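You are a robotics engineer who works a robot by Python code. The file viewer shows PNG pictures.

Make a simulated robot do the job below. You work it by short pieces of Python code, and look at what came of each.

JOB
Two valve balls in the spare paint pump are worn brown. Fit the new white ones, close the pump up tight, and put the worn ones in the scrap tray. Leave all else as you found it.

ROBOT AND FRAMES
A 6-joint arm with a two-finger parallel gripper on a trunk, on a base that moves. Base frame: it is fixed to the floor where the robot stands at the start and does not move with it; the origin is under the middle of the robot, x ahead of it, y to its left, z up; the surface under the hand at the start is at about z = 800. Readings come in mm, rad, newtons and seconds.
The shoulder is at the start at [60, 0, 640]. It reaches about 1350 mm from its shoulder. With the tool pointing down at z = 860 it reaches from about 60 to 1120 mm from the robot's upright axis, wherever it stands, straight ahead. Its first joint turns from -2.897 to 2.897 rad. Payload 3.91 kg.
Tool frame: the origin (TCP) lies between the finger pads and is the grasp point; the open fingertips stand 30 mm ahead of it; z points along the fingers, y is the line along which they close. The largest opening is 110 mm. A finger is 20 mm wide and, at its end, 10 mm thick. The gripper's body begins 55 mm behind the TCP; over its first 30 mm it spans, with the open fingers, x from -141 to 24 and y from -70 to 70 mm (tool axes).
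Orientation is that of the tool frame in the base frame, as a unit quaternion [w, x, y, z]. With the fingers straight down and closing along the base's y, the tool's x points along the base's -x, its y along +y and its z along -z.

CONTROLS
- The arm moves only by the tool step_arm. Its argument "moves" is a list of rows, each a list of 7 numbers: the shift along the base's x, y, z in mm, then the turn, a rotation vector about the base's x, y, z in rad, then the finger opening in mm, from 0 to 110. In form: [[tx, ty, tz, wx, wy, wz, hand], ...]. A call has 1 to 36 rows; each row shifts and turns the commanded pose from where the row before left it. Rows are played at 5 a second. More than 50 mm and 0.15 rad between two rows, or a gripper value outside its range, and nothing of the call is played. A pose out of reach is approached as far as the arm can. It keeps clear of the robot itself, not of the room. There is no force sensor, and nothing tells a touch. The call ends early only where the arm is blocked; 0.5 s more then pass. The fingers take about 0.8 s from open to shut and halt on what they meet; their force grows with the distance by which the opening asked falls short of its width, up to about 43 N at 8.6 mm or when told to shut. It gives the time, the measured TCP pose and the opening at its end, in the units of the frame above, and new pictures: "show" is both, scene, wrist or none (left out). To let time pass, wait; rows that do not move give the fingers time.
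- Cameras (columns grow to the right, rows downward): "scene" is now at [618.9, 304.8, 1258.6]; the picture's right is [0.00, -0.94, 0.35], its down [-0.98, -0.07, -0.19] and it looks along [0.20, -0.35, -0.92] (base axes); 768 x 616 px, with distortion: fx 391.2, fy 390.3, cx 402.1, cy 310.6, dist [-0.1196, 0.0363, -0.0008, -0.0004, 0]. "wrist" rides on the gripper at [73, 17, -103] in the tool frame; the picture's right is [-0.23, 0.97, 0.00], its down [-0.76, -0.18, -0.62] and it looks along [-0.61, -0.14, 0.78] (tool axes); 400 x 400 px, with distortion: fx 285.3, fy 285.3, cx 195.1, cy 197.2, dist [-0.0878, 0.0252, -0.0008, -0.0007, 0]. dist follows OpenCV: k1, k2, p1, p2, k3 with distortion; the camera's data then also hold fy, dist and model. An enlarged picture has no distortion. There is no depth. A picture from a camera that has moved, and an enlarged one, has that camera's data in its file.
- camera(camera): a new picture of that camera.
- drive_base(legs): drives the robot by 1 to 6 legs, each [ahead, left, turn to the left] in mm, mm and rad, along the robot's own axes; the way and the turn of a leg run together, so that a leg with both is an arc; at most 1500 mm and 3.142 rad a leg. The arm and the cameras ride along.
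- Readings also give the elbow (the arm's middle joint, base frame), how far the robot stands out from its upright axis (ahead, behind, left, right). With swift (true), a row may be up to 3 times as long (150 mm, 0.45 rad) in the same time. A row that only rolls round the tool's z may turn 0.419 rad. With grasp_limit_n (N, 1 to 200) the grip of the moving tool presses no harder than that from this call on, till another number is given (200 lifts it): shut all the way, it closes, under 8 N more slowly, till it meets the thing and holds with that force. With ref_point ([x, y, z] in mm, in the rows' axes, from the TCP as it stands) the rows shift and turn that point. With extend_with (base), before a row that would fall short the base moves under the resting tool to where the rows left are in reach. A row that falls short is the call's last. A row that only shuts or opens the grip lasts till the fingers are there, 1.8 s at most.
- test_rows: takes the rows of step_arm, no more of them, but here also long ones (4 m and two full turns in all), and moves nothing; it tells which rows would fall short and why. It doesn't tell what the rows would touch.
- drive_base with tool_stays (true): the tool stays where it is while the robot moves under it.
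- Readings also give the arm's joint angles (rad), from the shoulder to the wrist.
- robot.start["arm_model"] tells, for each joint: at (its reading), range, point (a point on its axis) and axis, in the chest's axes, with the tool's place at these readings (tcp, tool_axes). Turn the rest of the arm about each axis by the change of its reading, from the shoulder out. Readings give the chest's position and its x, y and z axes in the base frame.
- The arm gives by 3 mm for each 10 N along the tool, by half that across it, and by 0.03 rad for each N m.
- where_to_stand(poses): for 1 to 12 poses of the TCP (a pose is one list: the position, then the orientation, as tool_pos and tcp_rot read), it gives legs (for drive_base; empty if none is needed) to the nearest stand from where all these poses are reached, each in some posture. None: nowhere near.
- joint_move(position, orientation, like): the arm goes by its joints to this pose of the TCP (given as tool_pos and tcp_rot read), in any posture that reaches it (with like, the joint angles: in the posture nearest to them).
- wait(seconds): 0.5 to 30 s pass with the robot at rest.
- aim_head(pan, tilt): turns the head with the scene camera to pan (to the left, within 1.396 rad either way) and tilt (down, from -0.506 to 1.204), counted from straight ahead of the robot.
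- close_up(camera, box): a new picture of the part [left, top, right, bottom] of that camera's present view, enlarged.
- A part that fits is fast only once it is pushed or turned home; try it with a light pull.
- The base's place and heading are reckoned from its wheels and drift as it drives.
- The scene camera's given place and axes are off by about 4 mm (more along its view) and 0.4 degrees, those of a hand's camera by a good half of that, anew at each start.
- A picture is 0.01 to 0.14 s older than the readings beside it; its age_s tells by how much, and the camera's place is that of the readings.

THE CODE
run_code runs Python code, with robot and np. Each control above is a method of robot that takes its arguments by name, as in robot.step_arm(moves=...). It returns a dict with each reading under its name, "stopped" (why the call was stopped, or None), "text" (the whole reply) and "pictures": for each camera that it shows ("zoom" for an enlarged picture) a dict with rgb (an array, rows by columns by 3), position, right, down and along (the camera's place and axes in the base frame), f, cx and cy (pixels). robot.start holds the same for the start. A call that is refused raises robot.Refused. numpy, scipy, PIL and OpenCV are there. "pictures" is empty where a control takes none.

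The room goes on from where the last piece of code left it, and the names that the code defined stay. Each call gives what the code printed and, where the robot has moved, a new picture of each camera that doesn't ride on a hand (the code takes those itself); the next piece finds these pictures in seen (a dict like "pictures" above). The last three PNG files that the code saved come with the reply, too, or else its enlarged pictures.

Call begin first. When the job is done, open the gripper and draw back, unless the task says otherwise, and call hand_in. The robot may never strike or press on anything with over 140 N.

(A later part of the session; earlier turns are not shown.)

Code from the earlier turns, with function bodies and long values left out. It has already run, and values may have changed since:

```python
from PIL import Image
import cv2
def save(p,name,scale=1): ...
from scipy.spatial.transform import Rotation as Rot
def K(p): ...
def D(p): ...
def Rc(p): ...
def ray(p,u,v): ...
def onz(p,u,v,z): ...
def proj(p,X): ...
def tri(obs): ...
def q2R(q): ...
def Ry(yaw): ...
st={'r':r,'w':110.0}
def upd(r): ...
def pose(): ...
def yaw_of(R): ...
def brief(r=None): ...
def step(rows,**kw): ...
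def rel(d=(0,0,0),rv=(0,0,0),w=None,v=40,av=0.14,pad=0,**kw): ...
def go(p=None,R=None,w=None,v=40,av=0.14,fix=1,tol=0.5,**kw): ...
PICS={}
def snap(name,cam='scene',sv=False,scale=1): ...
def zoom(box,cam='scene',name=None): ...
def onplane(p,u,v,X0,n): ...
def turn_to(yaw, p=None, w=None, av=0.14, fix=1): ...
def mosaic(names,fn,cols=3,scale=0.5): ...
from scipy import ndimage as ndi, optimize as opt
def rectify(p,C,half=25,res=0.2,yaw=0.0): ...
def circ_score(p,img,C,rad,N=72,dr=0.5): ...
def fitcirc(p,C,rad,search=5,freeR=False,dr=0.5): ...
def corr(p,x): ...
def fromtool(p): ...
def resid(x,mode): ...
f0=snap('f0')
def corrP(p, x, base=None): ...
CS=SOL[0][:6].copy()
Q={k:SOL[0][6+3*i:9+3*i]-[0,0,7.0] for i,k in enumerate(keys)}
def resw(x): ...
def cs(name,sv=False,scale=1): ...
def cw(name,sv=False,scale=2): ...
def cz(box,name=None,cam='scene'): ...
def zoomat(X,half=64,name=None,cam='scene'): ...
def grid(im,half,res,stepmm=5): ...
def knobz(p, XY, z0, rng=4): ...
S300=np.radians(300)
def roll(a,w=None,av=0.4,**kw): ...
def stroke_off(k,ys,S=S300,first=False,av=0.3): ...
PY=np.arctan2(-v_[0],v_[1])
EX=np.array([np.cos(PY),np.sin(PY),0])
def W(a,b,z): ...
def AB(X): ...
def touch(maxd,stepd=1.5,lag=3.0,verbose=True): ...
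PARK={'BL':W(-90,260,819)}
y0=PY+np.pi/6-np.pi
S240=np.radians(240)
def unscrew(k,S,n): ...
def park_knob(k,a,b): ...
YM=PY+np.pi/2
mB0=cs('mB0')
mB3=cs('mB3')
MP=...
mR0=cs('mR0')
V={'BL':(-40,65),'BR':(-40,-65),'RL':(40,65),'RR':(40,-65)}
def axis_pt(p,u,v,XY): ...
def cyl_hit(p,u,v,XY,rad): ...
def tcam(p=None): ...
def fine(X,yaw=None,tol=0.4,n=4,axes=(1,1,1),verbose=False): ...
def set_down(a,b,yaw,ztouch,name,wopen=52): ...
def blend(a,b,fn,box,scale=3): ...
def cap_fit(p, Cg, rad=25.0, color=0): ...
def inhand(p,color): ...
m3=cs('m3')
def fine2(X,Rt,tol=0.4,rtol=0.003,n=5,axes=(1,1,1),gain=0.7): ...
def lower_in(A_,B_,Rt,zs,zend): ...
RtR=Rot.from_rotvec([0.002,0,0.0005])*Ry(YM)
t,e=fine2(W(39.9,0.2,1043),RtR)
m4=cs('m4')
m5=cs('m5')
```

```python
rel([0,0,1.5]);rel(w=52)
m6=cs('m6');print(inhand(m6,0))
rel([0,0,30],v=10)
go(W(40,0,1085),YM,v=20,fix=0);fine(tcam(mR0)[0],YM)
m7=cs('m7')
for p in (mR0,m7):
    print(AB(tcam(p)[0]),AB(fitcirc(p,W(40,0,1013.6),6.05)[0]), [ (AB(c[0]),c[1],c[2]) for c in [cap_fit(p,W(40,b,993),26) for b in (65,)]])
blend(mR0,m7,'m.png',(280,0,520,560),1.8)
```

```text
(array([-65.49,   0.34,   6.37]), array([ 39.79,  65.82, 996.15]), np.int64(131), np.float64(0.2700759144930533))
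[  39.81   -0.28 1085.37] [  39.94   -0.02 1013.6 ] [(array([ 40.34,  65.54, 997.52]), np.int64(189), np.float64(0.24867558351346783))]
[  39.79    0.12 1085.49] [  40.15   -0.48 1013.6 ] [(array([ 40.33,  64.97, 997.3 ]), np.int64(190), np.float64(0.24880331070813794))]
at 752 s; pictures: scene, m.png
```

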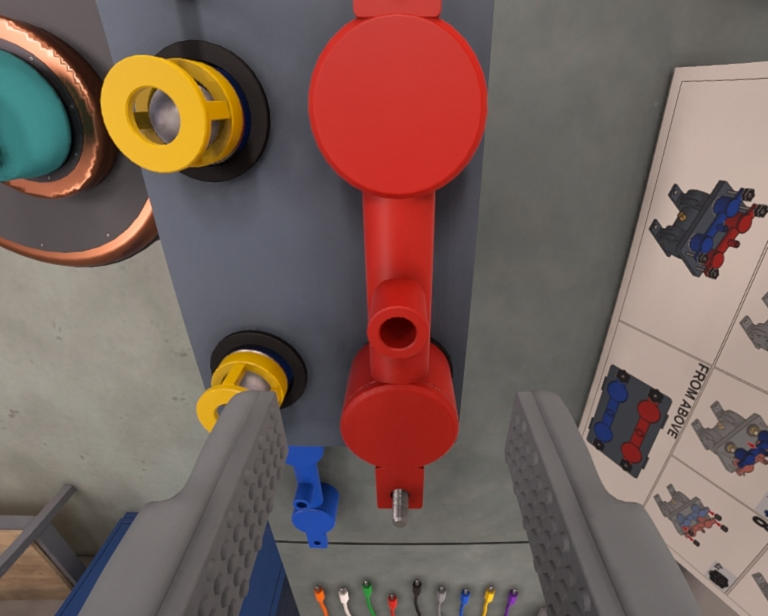

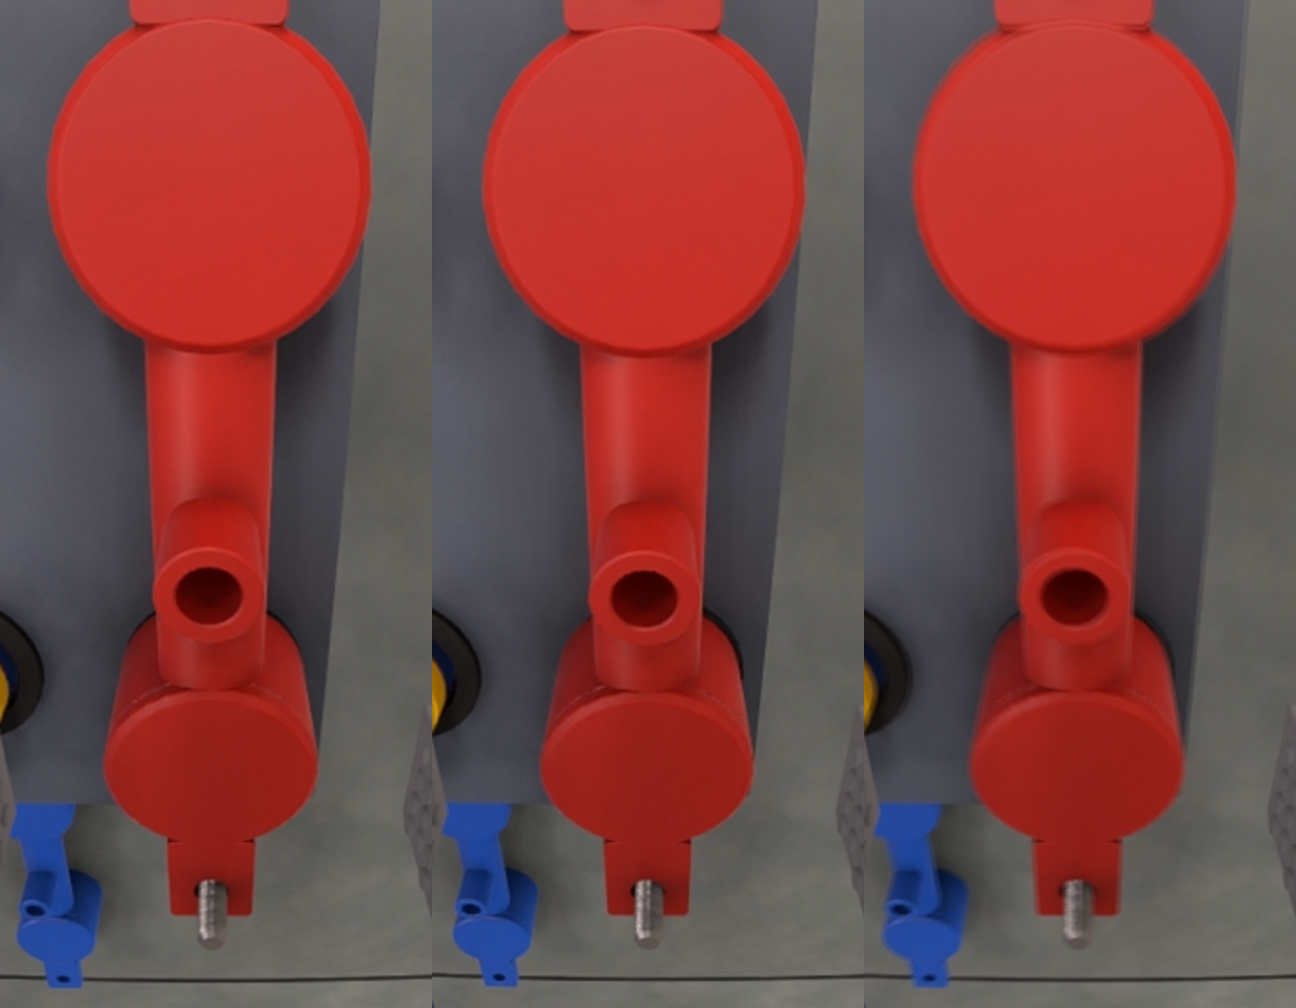

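```python
T=MP['B'][0]
go([T[0],T[1],1085],YM,w=52,fix=0)
go(T+[0,0,85],YM,v=20,fix=1)
pB=cs('pB2',sv=True)
print('orig port',AB(fitcirc(mB0,W(-40,0,1013.6),6.05)[0]))
C,_,sc=fitcirc(pB,[T[0],T[1],860.2],6.05);print(AB(C),sc,AB(T))
if sc>7 and np.linalg.norm(C[:2]-T[:2])<4:
    G=C+[0,0,-12.4]
    go(G+[0,0,30],YM,v=15,fix=0)
    go(G,YM,v=8,fix=0);t=fine(G,YM);print(AB(t),AB(G))
    mb=cs('mb');print(inhand(mb,2))
    rel(w=0,pad=2);brief()
    m1=cs('m1b');print(AB(tcam(m1)[0]),inhand(m1,2))
    rel([0,0,30],v=6)
    m2=cs('m2b');m2w=cw('m2bw');print(inhand(m2,2))
    blend(mB3,m2,'m.png',(120,0,660,616),0.8)
    blend(PICS['mB3w'],m2w,'m2.png',(60,0,260,240),2)
```

```text
orig port [ -40.03    0.08 1013.6 ]
[ -69.09 -316.55  860.2 ] 9.487936973571777 [ -68.99 -319.27  847.4 ]
[ -69.4  -316.63  847.55] [ -69.09 -316.55  847.8 ]
(array([-65.46,  -0.75,   5.63]), array([ -68.69, -251.18,  841.79]), np.int64(127), np.float64(0.25779938638606414))
t 762.1 pos [620.6, -291.7, 847.8] yaw 1.755 z-axis [-0.001, -0.002, -1.0] w 24.9 q [0.482, 0.101, 0.0, 1.868, -0.002, 1.171, -2.234] stopped None
[ -69.2  -316.54  848.01] (array([-65.13,  -0.91,   6.02]), array([ -68.34, -251.41,  841.9 ]), np.int64(127), np.float64(0.26068432843021294))
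(array([-65.18,  -0.9 ,   5.93]), array([ -67.63, -250.26,  871.79]), np.int64(127), np.float64(0.2487365623636792))
at 764 s; pictures: scene, pB2.png, m.png, m2.png
```

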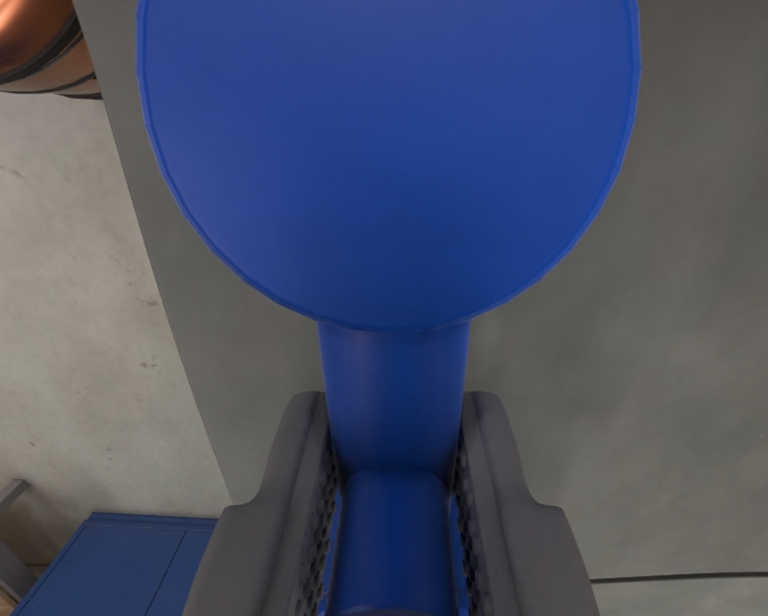

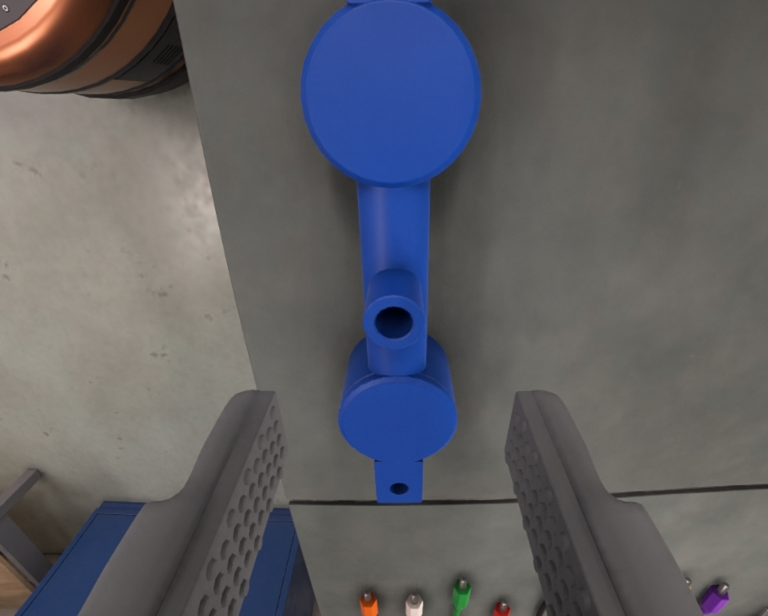

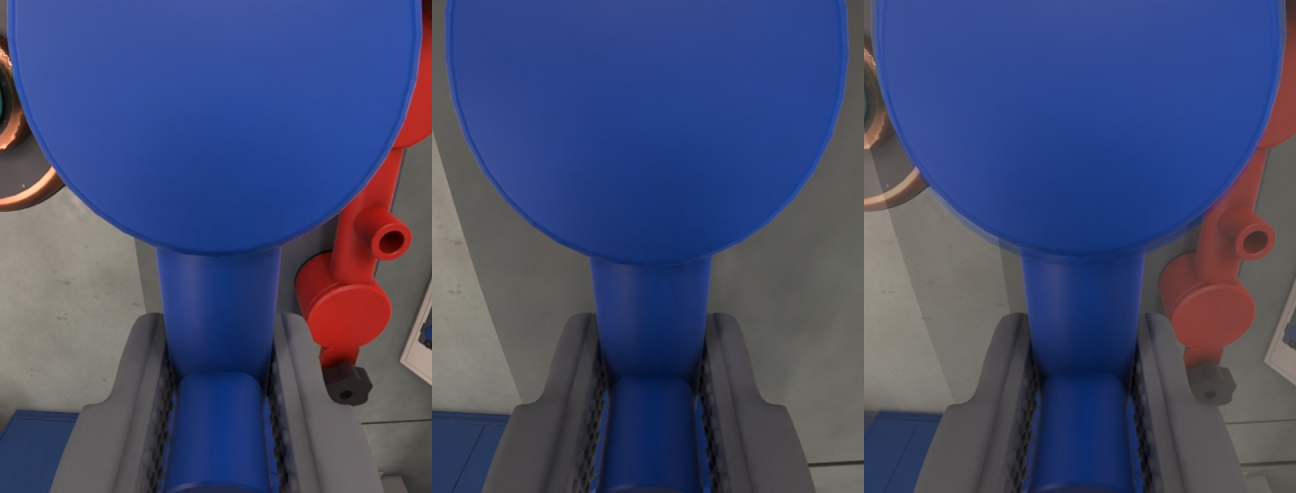

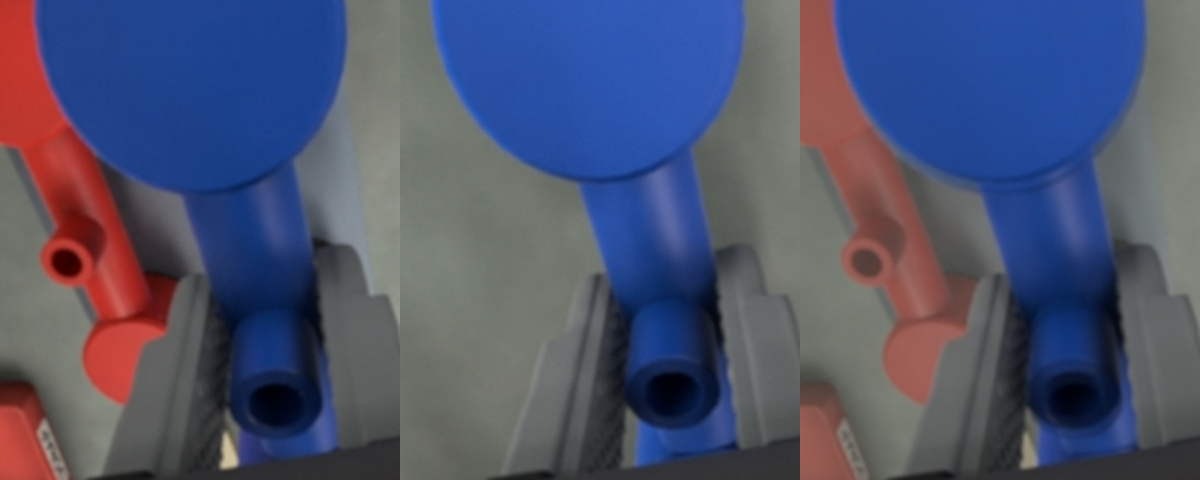

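```python
go(W(-69,-316,1105),YM,v=25,fix=0)
go(W(-40.4,0.5,1105),YM,v=25,fix=0)
mm=cs('mm',sv=True)
go(W(-40.4,0.5,1060),YM,v=12,fix=1)
RtB=Rot.from_rotvec([0.001,0,0.0005])*Ry(YM)
go(W(-40.4,0.5,1045),None,v=6,fix=0)
t,e=fine2(W(-40.4,0.5,1043),RtB);print(AB(t),e.round(4).tolist())
ok=lower_in(-40.4,0.5,RtB,[1040,1037,1034,1031,1028,1026,1024,1022,1020,1017,1013,1009,1006,1003,1001,999.5],0)
m5=cs('m5b');m5w=cw('m5bw',sv=True);print(inhand(m5,2));brief()
```

```text
[ -39.92    0.78 1042.8 ] [0.0024, 0.0014, -0.0005]
cmd 1040 at [ -39.97    0.61 1039.75] [0.0032, 0.0015, -0.0006]
cmd 1037 at [ -40.11    0.44 1037.14] [0.0032, 0.0016, -0.0007]
cmd 1034 at [ -41.13    0.32 1034.85] [0.0032, 0.0012, -0.0006]
cmd 1031 at [ -40.09    1.04 1031.35] [0.0032, 0.0016, -0.0006]
cmd 1028 at [ -40.24    0.85 1028.25] [0.0031, 0.0016, -0.0007]
cmd 1026 at [ -41.26    0.75 1025.55] [0.0032, 0.0014, -0.0007]
cmd 1024 at [ -40.07    0.63 1023.95] [0.0032, 0.0016, -0.0007]
cmd 1022 at [ -40.07    0.53 1022.15] [0.0032, 0.0015, -0.0006]
cmd 1020 at [ -40.1     0.42 1019.24] [0.0031, 0.0015, -0.0006]
cmd 1017 at [ -40.17    1.15 1016.85] [0.0031, 0.0015, -0.0007]
cmd 1013 at [ -40.21    0.95 1012.65] [0.0031, 0.0017, -0.0006]
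cmd 1009 at [ -40.21   -0.15 1009.25] [0.0032, 0.0016, -0.0007]
cmd 1006 at [ -40.98    0.6  1006.25] [0.0032, 0.0016, -0.0006]
cmd 1003 at [ -40.31    0.37 1003.55] [0.0032, 0.0013, -0.0006]
cmd 1001 at [ -40.53    0.25 1002.14] [-0.0013, 0.0001, 0.0003]
cmd 999.5 at [ -40.94    0.28 1001.93] [-0.0029, 0.0004, 0.0018]
lag
(array([-65.21,  -0.92,   5.86]), array([-40.17,  65.49, 995.95]), np.int64(126), np.float64(0.48423216403684577))
t 785.4 pos [591.4, 23.7, 1002.1] yaw 1.755 z-axis [-0.003, -0.003, -1.0] w 24.9 q [-0.047, -0.112, 0.0, 1.813, -0.002, 1.438, -1.707] stopped None
at 785 s; pictures: scene, mm.png, m5bw.png
```

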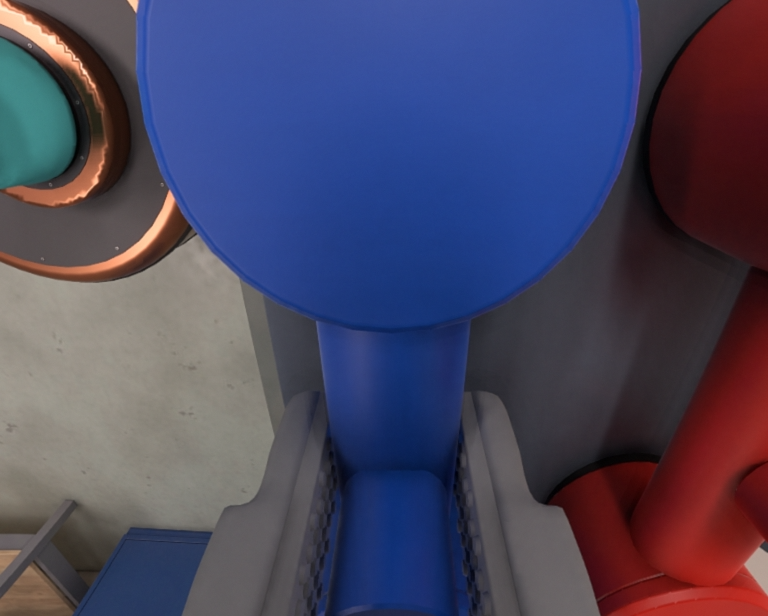

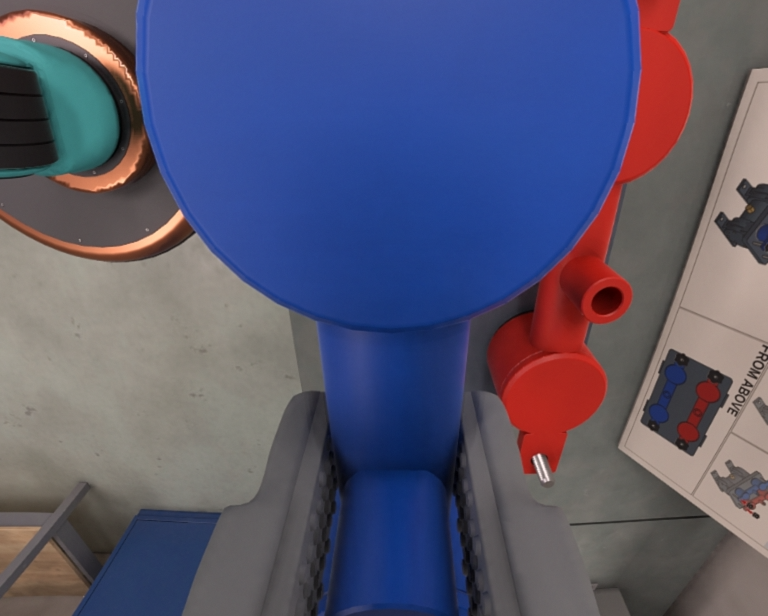

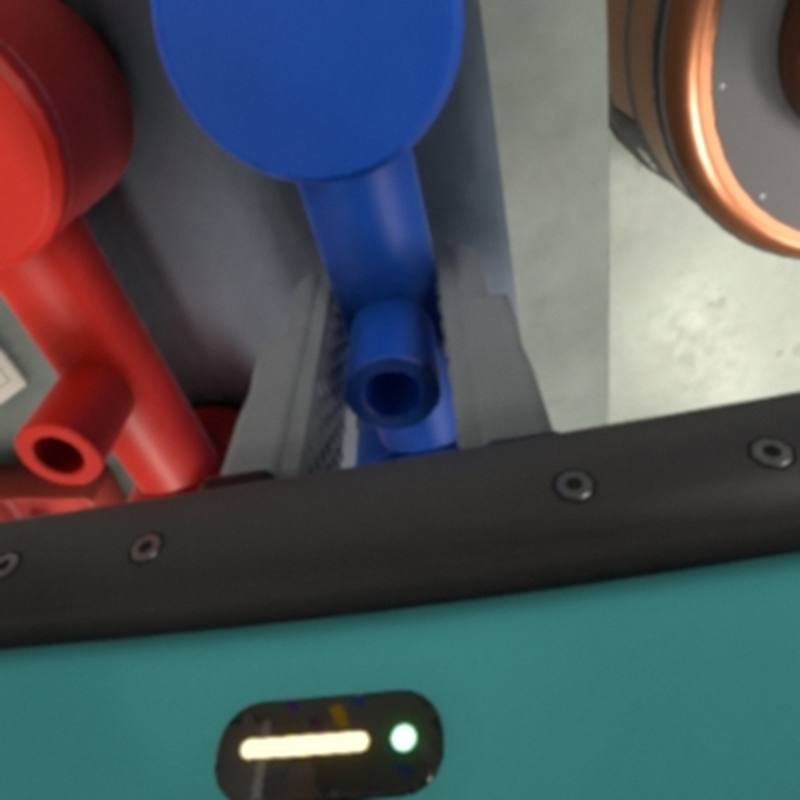

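```python
rel([0,0,1.5]);rel(w=52);rel([0,0,30],v=10)
go(W(-40,0,1085),YM,v=20,fix=0)
turn_to(PY,[631,33,1150])
f1=cs('f1');f0c=corrP(f0,CS)
for p in (f0c,f1):
    print([ (kk,AB(cap_fit(p,W(*V[kk],993),26,color=0 if kk[0]=='R' else 2)[0]).round(1).tolist()) for kk in V])
    print([AB(fitcirc(p,Q[kk],6.05)[0]).round(1).tolist() for kk in ('pR','pB')])
ims=[]
for kk in ['RL','RR','BL','BR']:
    z_=zoomat(Q[kk]-[0,0,18],64,'ear'+kk);ims.append(np.array(z_['rgb']))
mosaic(ims,'m.png',cols=2,scale=0.6)
```

```text
[('BL', [-35.1, 62.4, 1000.4]), ('BR', [-34.6, -62.1, 1000.9]), ('RL', [41.2, 62.5, 999.2]), ('RR', [41.6, -61.7, 1001.1])]
[[40.3, 0.1, 1013.6], [-40.0, 0.1, 1013.6]]
[('BL', [-35.9, 62.2, 1000.7]), ('BR', [-35.5, -62.0, 1001.0]), ('RL', [40.1, 62.8, 998.6]), ('RR', [40.4, -61.7, 1000.6])]
[[39.2, 0.3, 1013.6], [-41.0, 0.1, 1013.6]]
at 792 s; pictures: scene, m.png
```

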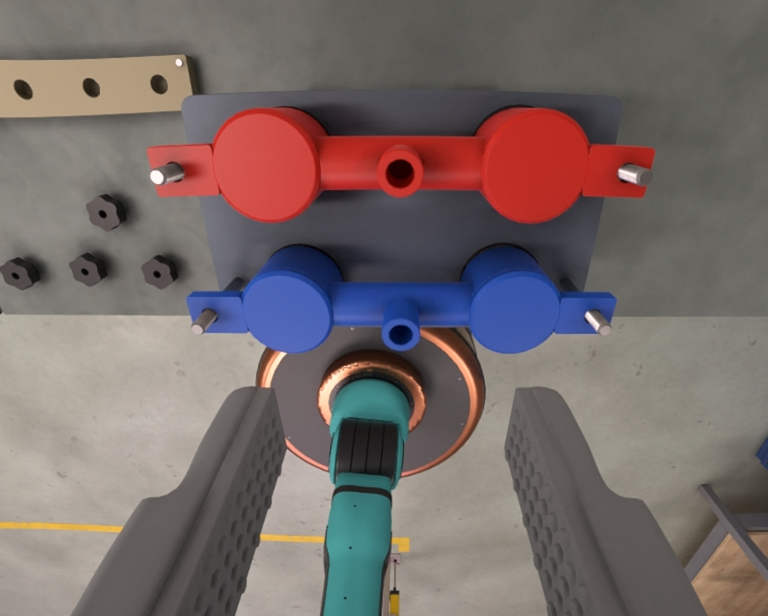

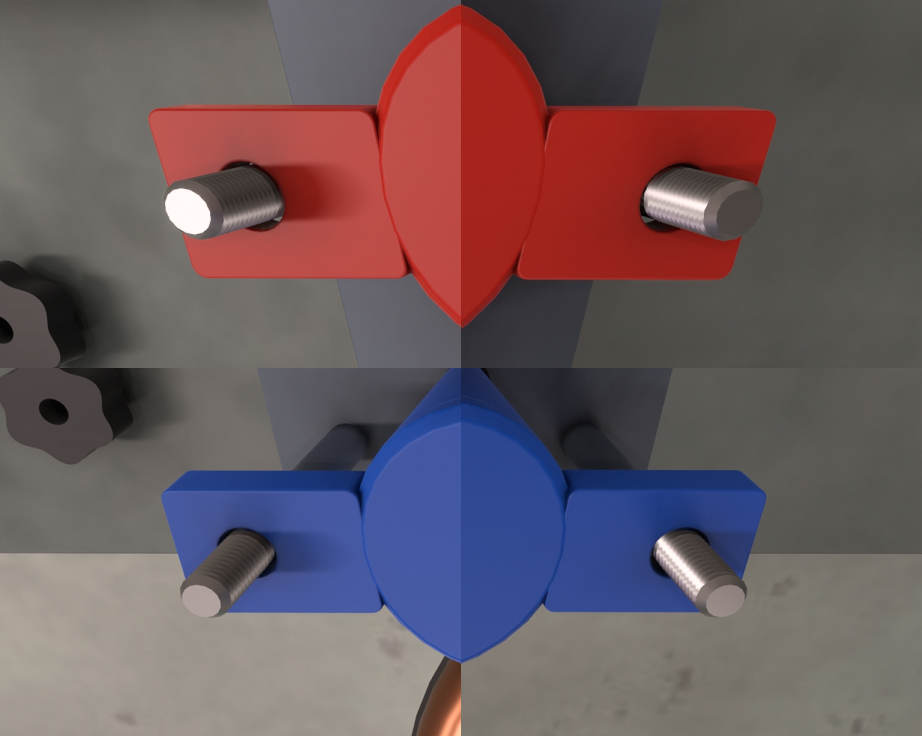

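```python
for kk,uv in {'RL':(188/0.6,211/0.6),'RR':((735-461)/0.6,211/0.6),'BL':(201/0.6,(601-368)/0.6),'BR':((726-461)/0.6,(600-368)/0.6)}.items():
    p=PICS['ear'+kk];X=axis_pt(p,*uv,Q[kk]);print(kk,X,X-Q[kk]);C,rad,sc=fitcirc(p,X,2.9,search=1,freeR=True,dr=0.25);print('   ',C-Q[kk],rad,sc)
wl=[p for n,p in PICS.items() if p['cam']=='wrist' and n in ('gw','d0w','d2w','e5w','n1w','n3w','c1_w','c3_w','c5_w','r1w','r4w','r5w','r7w','n1bw','c5bw','m2w','m3w','m4w','m5w','m2bw','m5bw','mB3w')]
WP=np.array([p['tool'][1].inv().apply(p['position']-p['tool'][0]) for p in wl]);print(WP.mean(0),WP.std(0));WP=WP.mean(0)
WR=Rot.from_matrix([p['tool'][1].as_matrix().T@Rc(p) for p in wl]).mean()
def wrist_at(pw,ps):
    t,R=tcam(ps);q=dict(pw);q['position']=t+R.apply(WP);q['right'],q['down'],q['along']=(R*WR).as_matrix().T;return q
def over_knob(k):
    C=PARK[k].copy()
    go([C[0],C[1],1085],PY,w=52,fix=0)
    go([C[0],C[1],920],PY,v=30,fix=0)
    go([C[0]-1.5,C[1],880],PY,v=15,fix=1)
    p=cs('ok'+k);pw=wrist_at(cw('okw'+k),p)
    C[2]=817.4
    C1,_,sc=fitcirc(p,C,4.3,search=5);C2,_,sc2=fitcirc(pw,C1,4.3,search=3)
    X,e=tri([(p,*proj(p,C1)[0]),(pw,*proj(pw,C2)[0])]);print(k,AB(C1),sc,AB(C2),sc2,AB(X),e)
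    Image.fromarray(grid(rectify(p,C1,25,0.125,PY),25,0.125)).save('rk.png')
    return C1,sc
C1,sc=over_knob('RL')
```

```text
RL [ 649.84  146.9  1009.93] [-0.65 -0.29 -4.53]
    [-0.64 -0.33 -4.53] 2.986261154234451 15.923404693603516
RR [ 689.61  -69.32 1009.43] [-0.61  0.04 -4.7 ]
    [-0.87 -0.65 -4.7 ] 3.092556170533109 4.603879451751709
BL [ 571.21  132.4  1010.71] [-0.36 -0.51 -3.33]
    [-0.25 -0.59 -3.33] 2.930167138217586 9.593161582946777
BR [ 611.35  -83.55 1011.2 ] [-0.08  0.06 -3.11]
    [-0.17  0.2  -3.11] 2.9259412115991057 8.068940162658691
[  70.95   18.29 -104.41] [0.81 0.9  0.53]
RL [-24.17 300.29 817.4 ] 9.09621524810791 [-23.27 301.34 817.4 ] 3.1802773475646973 [-23.63 300.84 818.1 ] [0.57, 0.57]
at 798 s; pictures: scene, rk.png
```

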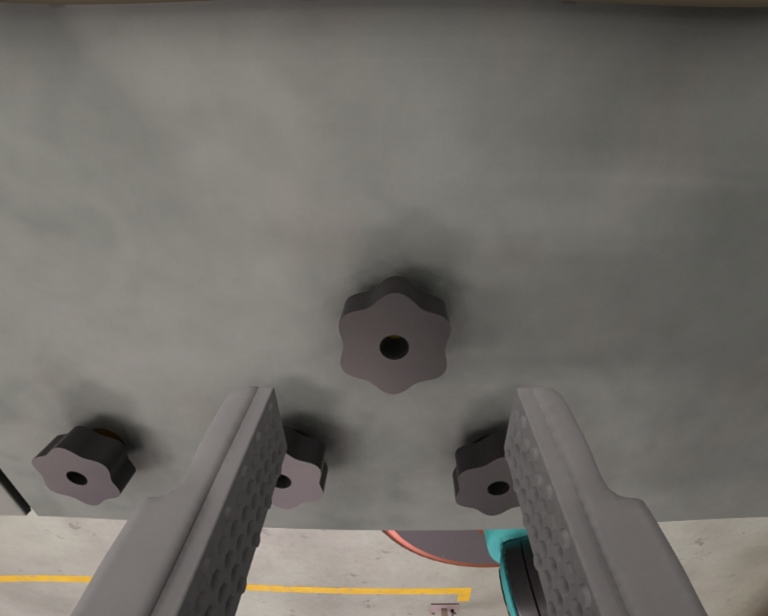

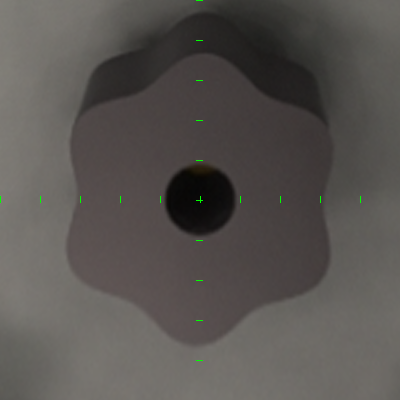

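```python
def pick_knob(C1):
    G=C1+0.3*EX;G[2]=833.3
    go(G,PY,v=8,fix=0);t=fine(G,PY,tol=0.5,n=3)
    p=cs('g');C,_,sc=fitcirc(p,[C1[0],C1[1],817.8],4.3,search=3);print('before grip',AB(t),AB(C),sc)
    if sc<4 or np.linalg.norm(C[:2]-t[:2])>3: print('knob not there');return False
    rel(w=0,pad=1);brief()
    rel([0,0,50],v=10)
    return 33<st['r']['width']<36
def knob_inhand(p,pw):
    t,R=tcam(p);C1,_,sc=fitcirc(p,t+R.apply([0,0,15.5]),4.3,search=3);C2,_,sc2=fitcirc(pw,C1,4.3,search=2.2)
    X,e=tri([(p,*proj(p,C1)[0]),(pw,*proj(pw,C2)[0])])
    return R.inv().apply(X-t),R.inv().apply(C1-t),e,sc,sc2
def to_stud(k,ye):
    p0=pose()[0];go([p0[0],p0[1],1090],PY,v=30,fix=0)
    go([*Q[k][:2],1090],PY,v=30,fix=0)
    turn_to(ye,fix=0)
    go([*Q[k][:2],1068],ye,v=12,fix=0);fine([*Q[k][:2],1068],ye,tol=0.5,n=3)
    p=cs('s'+k);pw=wrist_at(cw('sw'+k,sv=True),p)
    print('in hand',knob_inhand(p,pw))
    z_=zoomat([*Q[k][:2],1010],64,'sz'+k)
    C,rad,sc=fitcirc(z_,[*Q[k][:2],1010.2],2.95,search=2,dr=0.25);print('stud',C-Q[k],sc,'tool',tcam(p)[0]-Q[k])
    im=np.array(z_['rgb']).copy();th=np.linspace(0,6.28,30)
    for u,v in proj(z_,C+2.95*np.stack([np.cos(th),np.sin(th),0*th],1)): cv2.circle(im,(int(u),int(v)),1,(0,255,0),-1)
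    Image.fromarray(im).save('sz.png')
    return C
YE={'RL':y0+S300,'BL':y0+S300,'RR':y0+S240,'BR':y0+S240}
if pick_knob(C1): Cst=to_stud('RL',YE['RL'])
```

```text
before grip [-24.21 299.96 833.03] [-24.66 300.48 817.8 ] 11.051936149597168
t 800.8 pos [553.5, 323.2, 833.4] yaw 0.180 z-axis [-0.004, -0.0, -1.0] w 34.7 q [-0.579, 0.044, 0.0, 1.965, 0.002, 1.134, 0.4] stopped None
in hand (array([-0.16,  0.4 , 14.24]), array([ 1.6 ,  0.02, 15.5 ]), [0.44, 0.44], np.float64(6.858089923858643), np.float64(5.684207439422607))
stud [-0.43 -0.1  -4.26] 6.003992080688477 tool [-0.02 -0.16 53.23]
at 811 s; pictures: scene, swRL.png, sz.png
```

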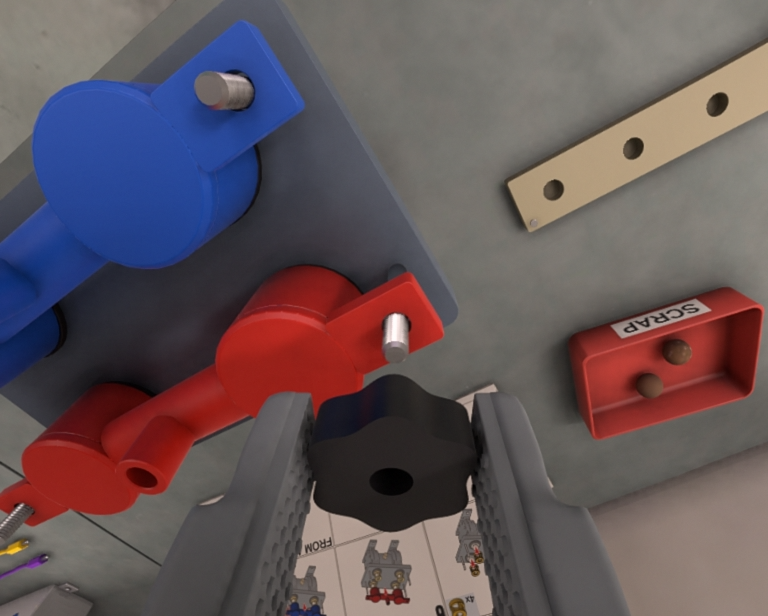

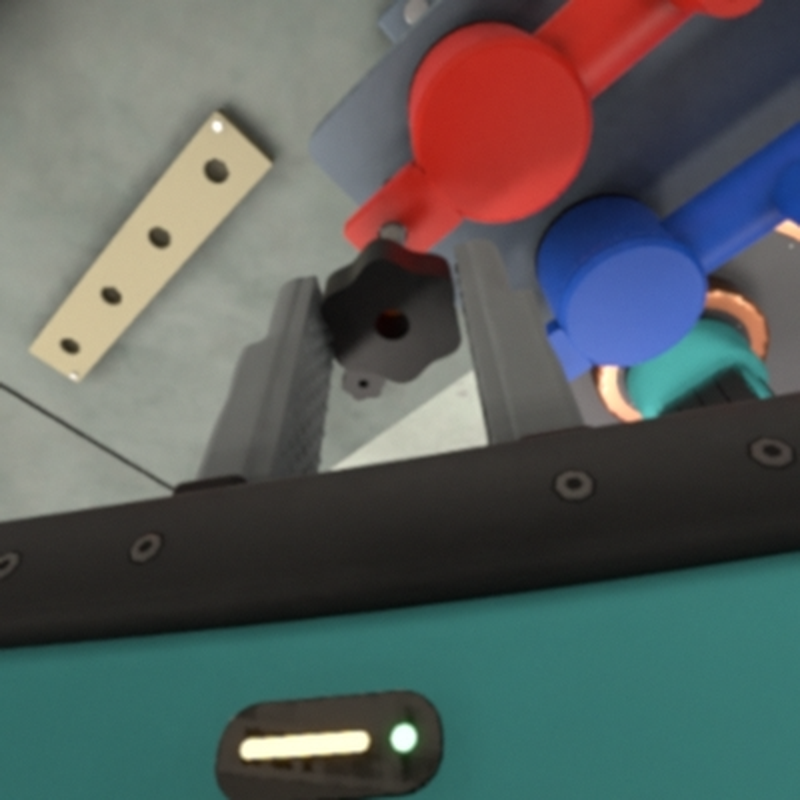

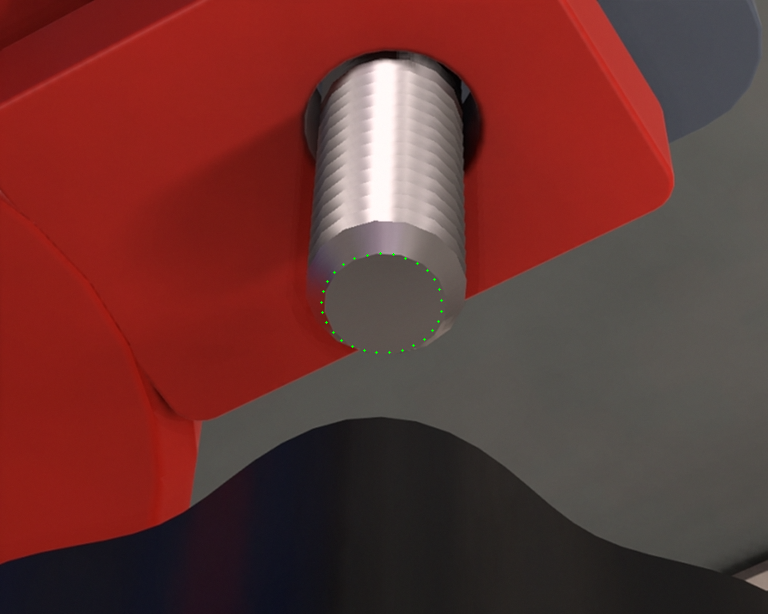

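```python
def lower_knob(k,C,ye,zs=(1047,1045,1043,1040,1037,1035,1033.5,1032,1030.5)):
    go([C[0],C[1],1050],None,v=6,fix=0)
    t,e=fine2([C[0],C[1],1049],Ry(ye),n=4);print(t-Q[k],e.round(4).tolist())
    a,b,_=AB(C)
    return lower_in(a,b,Ry(ye),zs,0)
Cs=(Cst+Q['RL'])/2
lower_knob('RL',Cs,YE['RL'])
g=cs('g');print(knobz(g,Q['RL'],1019.3))
```

```text
[-0.7  -0.01 34.14] [-0.0037, 0.0001, 0.0]
cmd 1047 at [  40.49  110.41 1047.18] [-0.0036, 0.0003, 0.0002]
cmd 1045 at [  40.18  110.37 1045.68] [-0.0036, 0.0003, 0.0001]
cmd 1043 at [  39.86  110.32 1044.28] [-0.0037, 0.0002, 0.0002]
cmd 1040 at [  39.8   110.13 1040.47] [-0.0035, 0.0005, 0.0]
cmd 1037 at [  39.24  109.7  1037.65] [-0.0016, -0.0, 0.0002]
cmd 1035 at [  39.55  110.06 1035.25] [-0.0015, 0.0018, 0.0003]
cmd 1033.5 at [  39.41  110.37 1034.08] [-0.002, 0.0014, 0.0002]
cmd 1032 at [  39.48  110.3  1034.02] [-0.0011, 0.002, 0.0003]
cmd 1030.5 at [  39.48  110.31 1034.01] [-0.001, 0.0022, 0.0003]
lag
(array([ 650.47,  147.13, 1018.9 ]), np.float64(6.474101543426514))
at 819 s; pictures: scene
```

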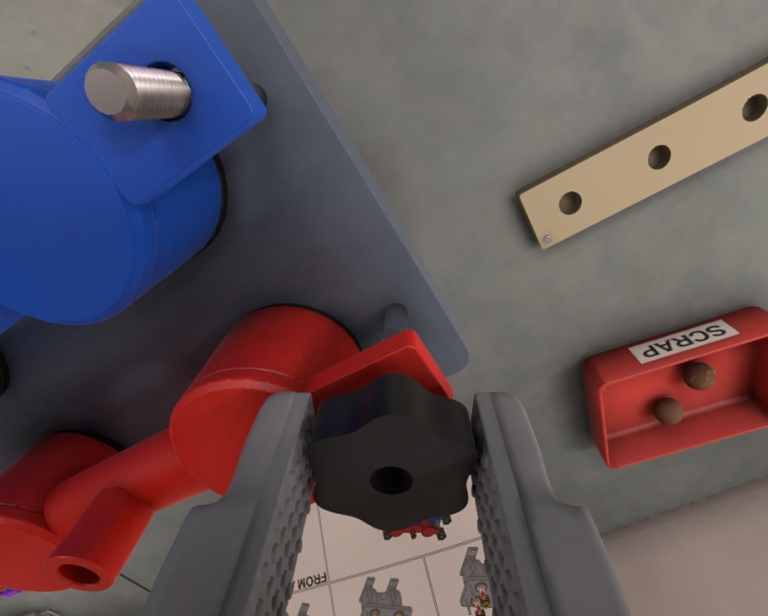

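```python
rel([0,0,1.0])
KO={'RL':dict(turn=0,z=1018.9)}
r=roll(-S300,av=0.2);brief();KO['RL']['turn']+=300
g=cs('g');X,sc=knobz(g,Q['RL'],1018);print(X,sc,tcam(g)[0])
rel([0,0,5.5]);g=cs('g');X2,sc=knobz(g,Q['RL'],1018.5);print(X2,sc,tcam(g)[0])
rel([0,0,-4]);KO['RL']['z']=X[2]
```

```text
t 825.7 pos [649.2, 146.9, 1032.5] yaw -2.433 z-axis [0.004, 0.001, -1.0] w 34.7 q [-0.244, 0.016, 0.0, 1.625, 0.0, 1.496, 2.677] stopped None
[ 650.33  147.4  1017.93] 6.42238187789917 [ 649.6  147.7 1033. ]
[ 650.32  147.41 1017.93] 6.374728679656982 [ 649.67  147.74 1032.99]
at 827 s; pictures: scene
```

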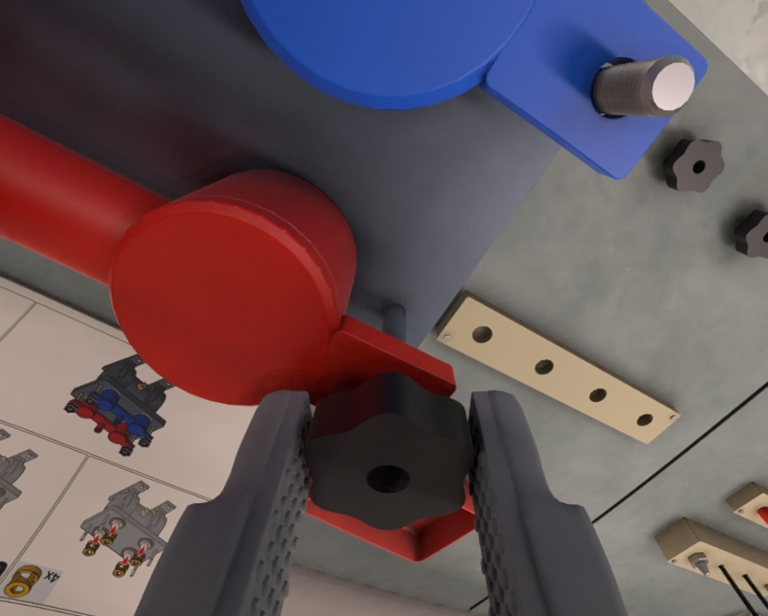

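```python
def regrip_on(k,S,ye,zoff=14.6):
    ko=KO[k]
    rel(w=50)
    r=roll(ye-yaw_of(pose()[1]) if abs(ye-yaw_of(pose()[1]))>0.01 else 0)
    if r['stopped']: return False
    fine([*Q[k][:2],ko['z']+zoff],ye,tol=0.7,n=2)
    rel(w=0);return True
def stroke_on(k,S,ye):
    ko=KO[k]
    if not regrip_on(k,S,ye): return False
    wd=st['r']['width'];ya=yaw_of(pose()[1])
    r=roll(-S,av=0.25);ko['turn']+=np.degrees(S)
    g=cs('g');X,sc=knobz(g,Q[k],ko['z']-0.9);ko['z']=X[2]
    print(k,'turn',round(ko['turn']),'w',wd,r['width'],'knob',X,'yaw lag %.3f'%(yaw_of(pose()[1])-(ya-S)),r['stopped'])
    return not r['stopped']
for i in range(3):
    if not stroke_on('RL',S300,YE['RL']):break
```

```text
RL turn 600 w 34.7 34.7 knob [ 650.33  147.4  1016.89] yaw lag -0.001 None
RL turn 900 w 34.7 34.7 knob [ 650.25  147.51 1015.81] yaw lag -0.007 None
RL turn 1200 w 34.9 34.9 knob [ 650.29  147.44 1014.85] yaw lag -0.003 None
at 857 s; pictures: scene
```

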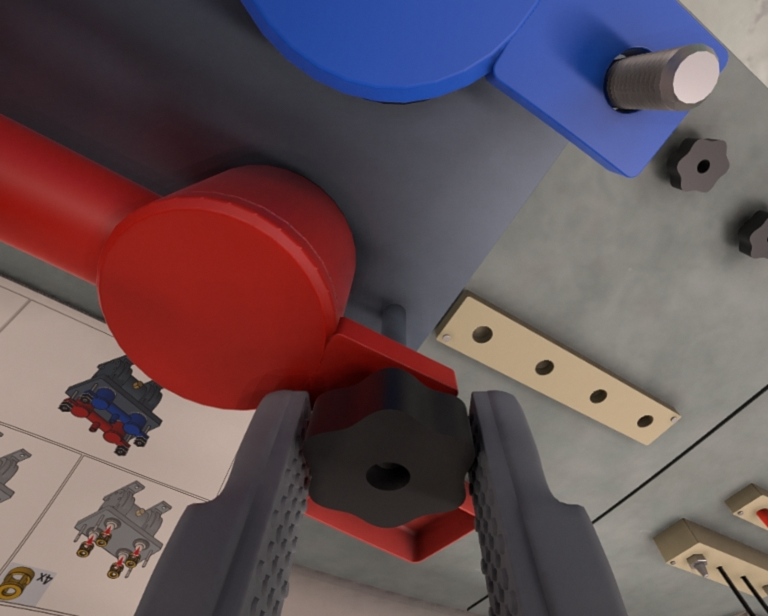

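```python
def phase(p,X):
    img=cv2.GaussianBlur(np.array(p['rgb']).astype(np.float32),(0,0),0.7)
    th=np.linspace(0,2*np.pi,180,endpoint=False);e=np.stack([np.cos(th),np.sin(th),0*th],1);best=[]
    phs=np.radians(np.arange(-30,30,1.0))
    for ph in phs:
        rr=(16.4+1.45*np.cos(6*(th-(PY+np.pi/2+ph))))[:,None]
        uv=proj(p,np.vstack([X+e*(rr-0.5),X+e*(rr+0.5)]))
        v=np.stack([ndi.map_coordinates(img[...,c],[uv[:,1],uv[:,0]],order=1,mode='nearest') for c in range(3)],1)
        best.append(np.mean(np.sqrt(np.linalg.norm(v[:180]-v[180:],axis=1))))
    return round(np.degrees(phs[int(np.argmax(best))]))
print([phase(PICS['k'+kk],Q[kk]) for kk in V])
def tighten(k,ye,pre,stepdeg=8,nmax=14,laglim=0.03):
    ko=KO[k]
    if not regrip_on(k,0,ye): return
    ya=yaw_of(tcam()[1]);yr=yaw_of(pose()[1]);w0_=st['r']['width'];c=0
    if pre: roll(-np.radians(pre),av=0.2);c=pre
    for i in range(nmax):
        r=roll(-np.radians(stepdeg));c+=stepdeg
        g=cs('g');X,sc=knobz(g,Q[k],1014.3);t,R=tcam(g)
        lag=(yaw_of(R)-(ya-np.radians(c))+np.pi)%(2*np.pi)-np.pi
        print(k,round(ko['turn']+c),'lag %.3f'%lag,'w',r['width'],'z %.2f'%X[2],'phase',phase(g,X),'tool %.1f'%((np.degrees(yaw_of(R)-y0)+30)%60-30),t,r['stopped'])
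        if r['stopped'] or lag>laglim or r['width']-w0_>0.6: break
    ko['turn']+=c;ko['z']=X[2];return lag
lag=tighten('RL',YE['RL'],190)
```

```text
[0, 1, 0, 0]
RL 1398 lag 0.002 w 34.6 z 1014.47 phase -21 tool -18.2 [ 648.48  148.31 1029.28] None
RL 1406 lag 0.004 w 34.6 z 1014.46 phase -29 tool -26.1 [ 648.53  148.44 1029.27] None
RL 1414 lag 0.002 w 34.6 z 1014.35 phase 24 tool 25.8 [ 648.75  148.54 1029.25] None
RL 1422 lag 0.005 w 34.6 z 1014.27 phase 15 tool 18.0 [ 648.91  148.64 1029.23] None
RL 1430 lag 0.002 w 34.6 z 1014.24 phase 7 tool 9.8 [ 648.98  148.75 1029.2 ] None
RL 1438 lag -0.002 w 34.6 z 1014.15 phase -1 tool 1.6 [ 649.14  148.73 1029.18] None
RL 1446 lag 0.005 w 34.6 z 1014.20 phase -8 tool -6.0 [ 649.33  148.85 1029.17] None
RL 1454 lag 0.004 w 34.6 z 1014.03 phase -16 tool -14.1 [ 649.53  148.86 1029.12] None
RL 1462 lag 0.000 w 34.6 z 1014.03 phase -25 tool -22.3 [ 649.73  148.81 1029.12] None
RL 1470 lag 0.005 w 34.6 z 1013.92 phase 28 tool 30.0 [ 649.89  148.75 1029.01] None
RL 1478 lag 0.001 w 34.6 z 1013.87 phase 19 tool 21.7 [ 650.03  148.74 1029.02] None
RL 1486 lag -0.000 w 34.6 z 1013.82 phase 11 tool 13.7 [ 650.19  148.61 1029.02] None
RL 1494 lag 0.005 w 34.6 z 1013.84 phase 4 tool 6.0 [ 650.32  148.53 1028.99] None
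RL 1502 lag 0.004 w 34.6 z 1013.94 phase -4 tool -2.1 [ 650.51  148.39 1028.98] None
at 875 s; pictures: scene
```

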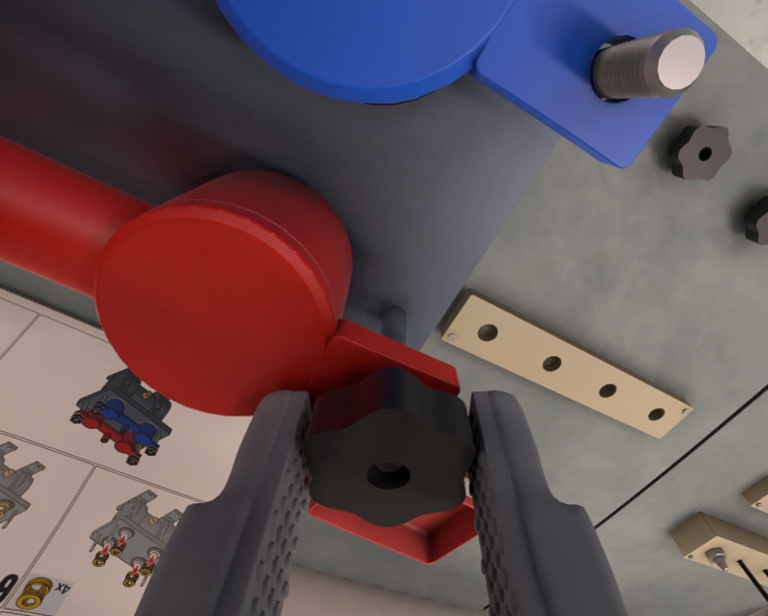

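```python
lag=tighten('RL',YE['RL']-np.radians(63),0,stepdeg=5,nmax=24)
```

```text
RL 1507 lag 0.000 w 34.7 z 1013.95 phase -10 tool -7.9 [ 649.48  146.83 1028.54] None
RL 1512 lag 0.000 w 34.7 z 1014.03 phase -15 tool -12.9 [ 649.52  146.84 1028.56] None
RL 1517 lag 0.001 w 34.7 z 1014.02 phase -19 tool -17.9 [ 649.37  146.83 1028.45] None
RL 1522 lag 0.001 w 34.7 z 1013.84 phase -25 tool -22.9 [ 649.32  146.9  1028.47] None
RL 1527 lag 0.006 w 34.7 z 1013.92 phase -29 tool -27.6 [ 649.36  146.84 1028.48] None
RL 1532 lag 0.003 w 34.7 z 1013.94 phase 26 tool 27.2 [ 649.29  146.89 1028.49] None
RL 1537 lag -0.001 w 34.7 z 1013.89 phase 20 tool 22.0 [ 649.19  146.92 1028.4 ] None
RL 1542 lag 0.001 w 34.7 z 1013.91 phase 15 tool 17.1 [ 649.19  146.95 1028.43] None
RL 1547 lag 0.005 w 34.7 z 1013.89 phase 10 tool 12.4 [ 649.09  147.05 1028.45] None
RL 1552 lag 0.002 w 34.7 z 1013.90 phase 6 tool 7.2 [ 649.    147.02 1028.37] None
RL 1557 lag 0.000 w 34.7 z 1013.88 phase 0 tool 2.1 [ 648.99  147.12 1028.38] None
RL 1562 lag 0.001 w 34.7 z 1013.80 phase -5 tool -2.8 [ 649.02  147.16 1028.31] None
RL 1567 lag 0.002 w 34.7 z 1013.90 phase -9 tool -7.8 [ 648.98  147.19 1028.36] None
RL 1572 lag 0.002 w 34.7 z 1013.89 phase -14 tool -12.8 [ 648.97  147.26 1028.36] None
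RL 1577 lag -0.002 w 34.7 z 1013.85 phase -20 tool -18.0 [ 648.94  147.34 1028.28] None
RL 1582 lag 0.005 w 34.7 z 1013.93 phase -24 tool -22.6 [ 648.93  147.47 1028.33] None
RL 1587 lag 0.002 w 34.7 z 1013.85 phase -29 tool -27.8 [ 648.92  147.51 1028.24] None
RL 1592 lag -0.001 w 34.7 z 1013.82 phase 26 tool 27.1 [ 648.92  147.55 1028.23] None
RL 1597 lag 0.006 w 34.7 z 1013.81 phase 20 tool 22.4 [ 648.97  147.59 1028.21] None
RL 1602 lag 0.008 w 34.7 z 1013.84 phase 16 tool 17.5 [ 648.92  147.59 1028.21] None
RL 1607 lag 0.003 w 34.7 z 1013.86 phase 11 tool 12.3 [ 648.92  147.62 1028.22] None
RL 1612 lag 0.000 w 34.7 z 1013.86 phase 6 tool 7.1 [ 648.92  147.76 1028.19] None
RL 1617 lag 0.007 w 34.7 z 1013.81 phase 1 tool 2.5 [ 648.93  147.74 1028.17] None
RL 1622 lag 0.009 w 34.7 z 1013.80 phase -4 tool -2.4 [ 648.95  147.82 1028.16] None
at 896 s; pictures: scene
```

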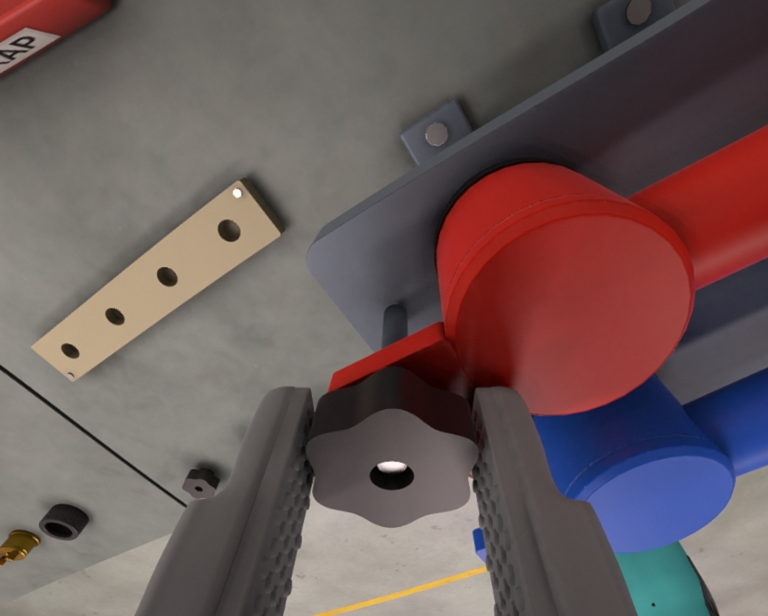

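```python
rel(w=50);rel([0,0,35],v=12)
go(W(40,0,1085),yaw_of(pose()[1]),v=25,fix=0)
turn_to(YM,W(40,0,1085));fine(tcam(mR0)[0],YM)
m8=cs('m8')
for p in (mR0,m7,m8):
    print(AB(tcam(p)[0]),AB(fitcirc(p,W(40,0,1013.6),6.05)[0]), [ (AB(c[0]),c[1]) for c in [cap_fit(p,W(40,b,993),26) for b in (65,)]])
blend(m7,m8,'m.png',(300,260,500,560),2.2)
```

```text
[  39.81   -0.28 1085.37] [  39.94   -0.02 1013.6 ] [(array([ 40.34,  65.54, 997.52]), np.int64(189))]
[  39.79    0.12 1085.49] [  40.15   -0.48 1013.6 ] [(array([ 40.33,  64.97, 997.3 ]), np.int64(190))]
[  39.6    -0.11 1085.64] [  38.92    0.11 1013.6 ] [(array([ 39.47,  66.08, 997.77]), np.int64(185))]
at 905 s; pictures: scene, m.png
```

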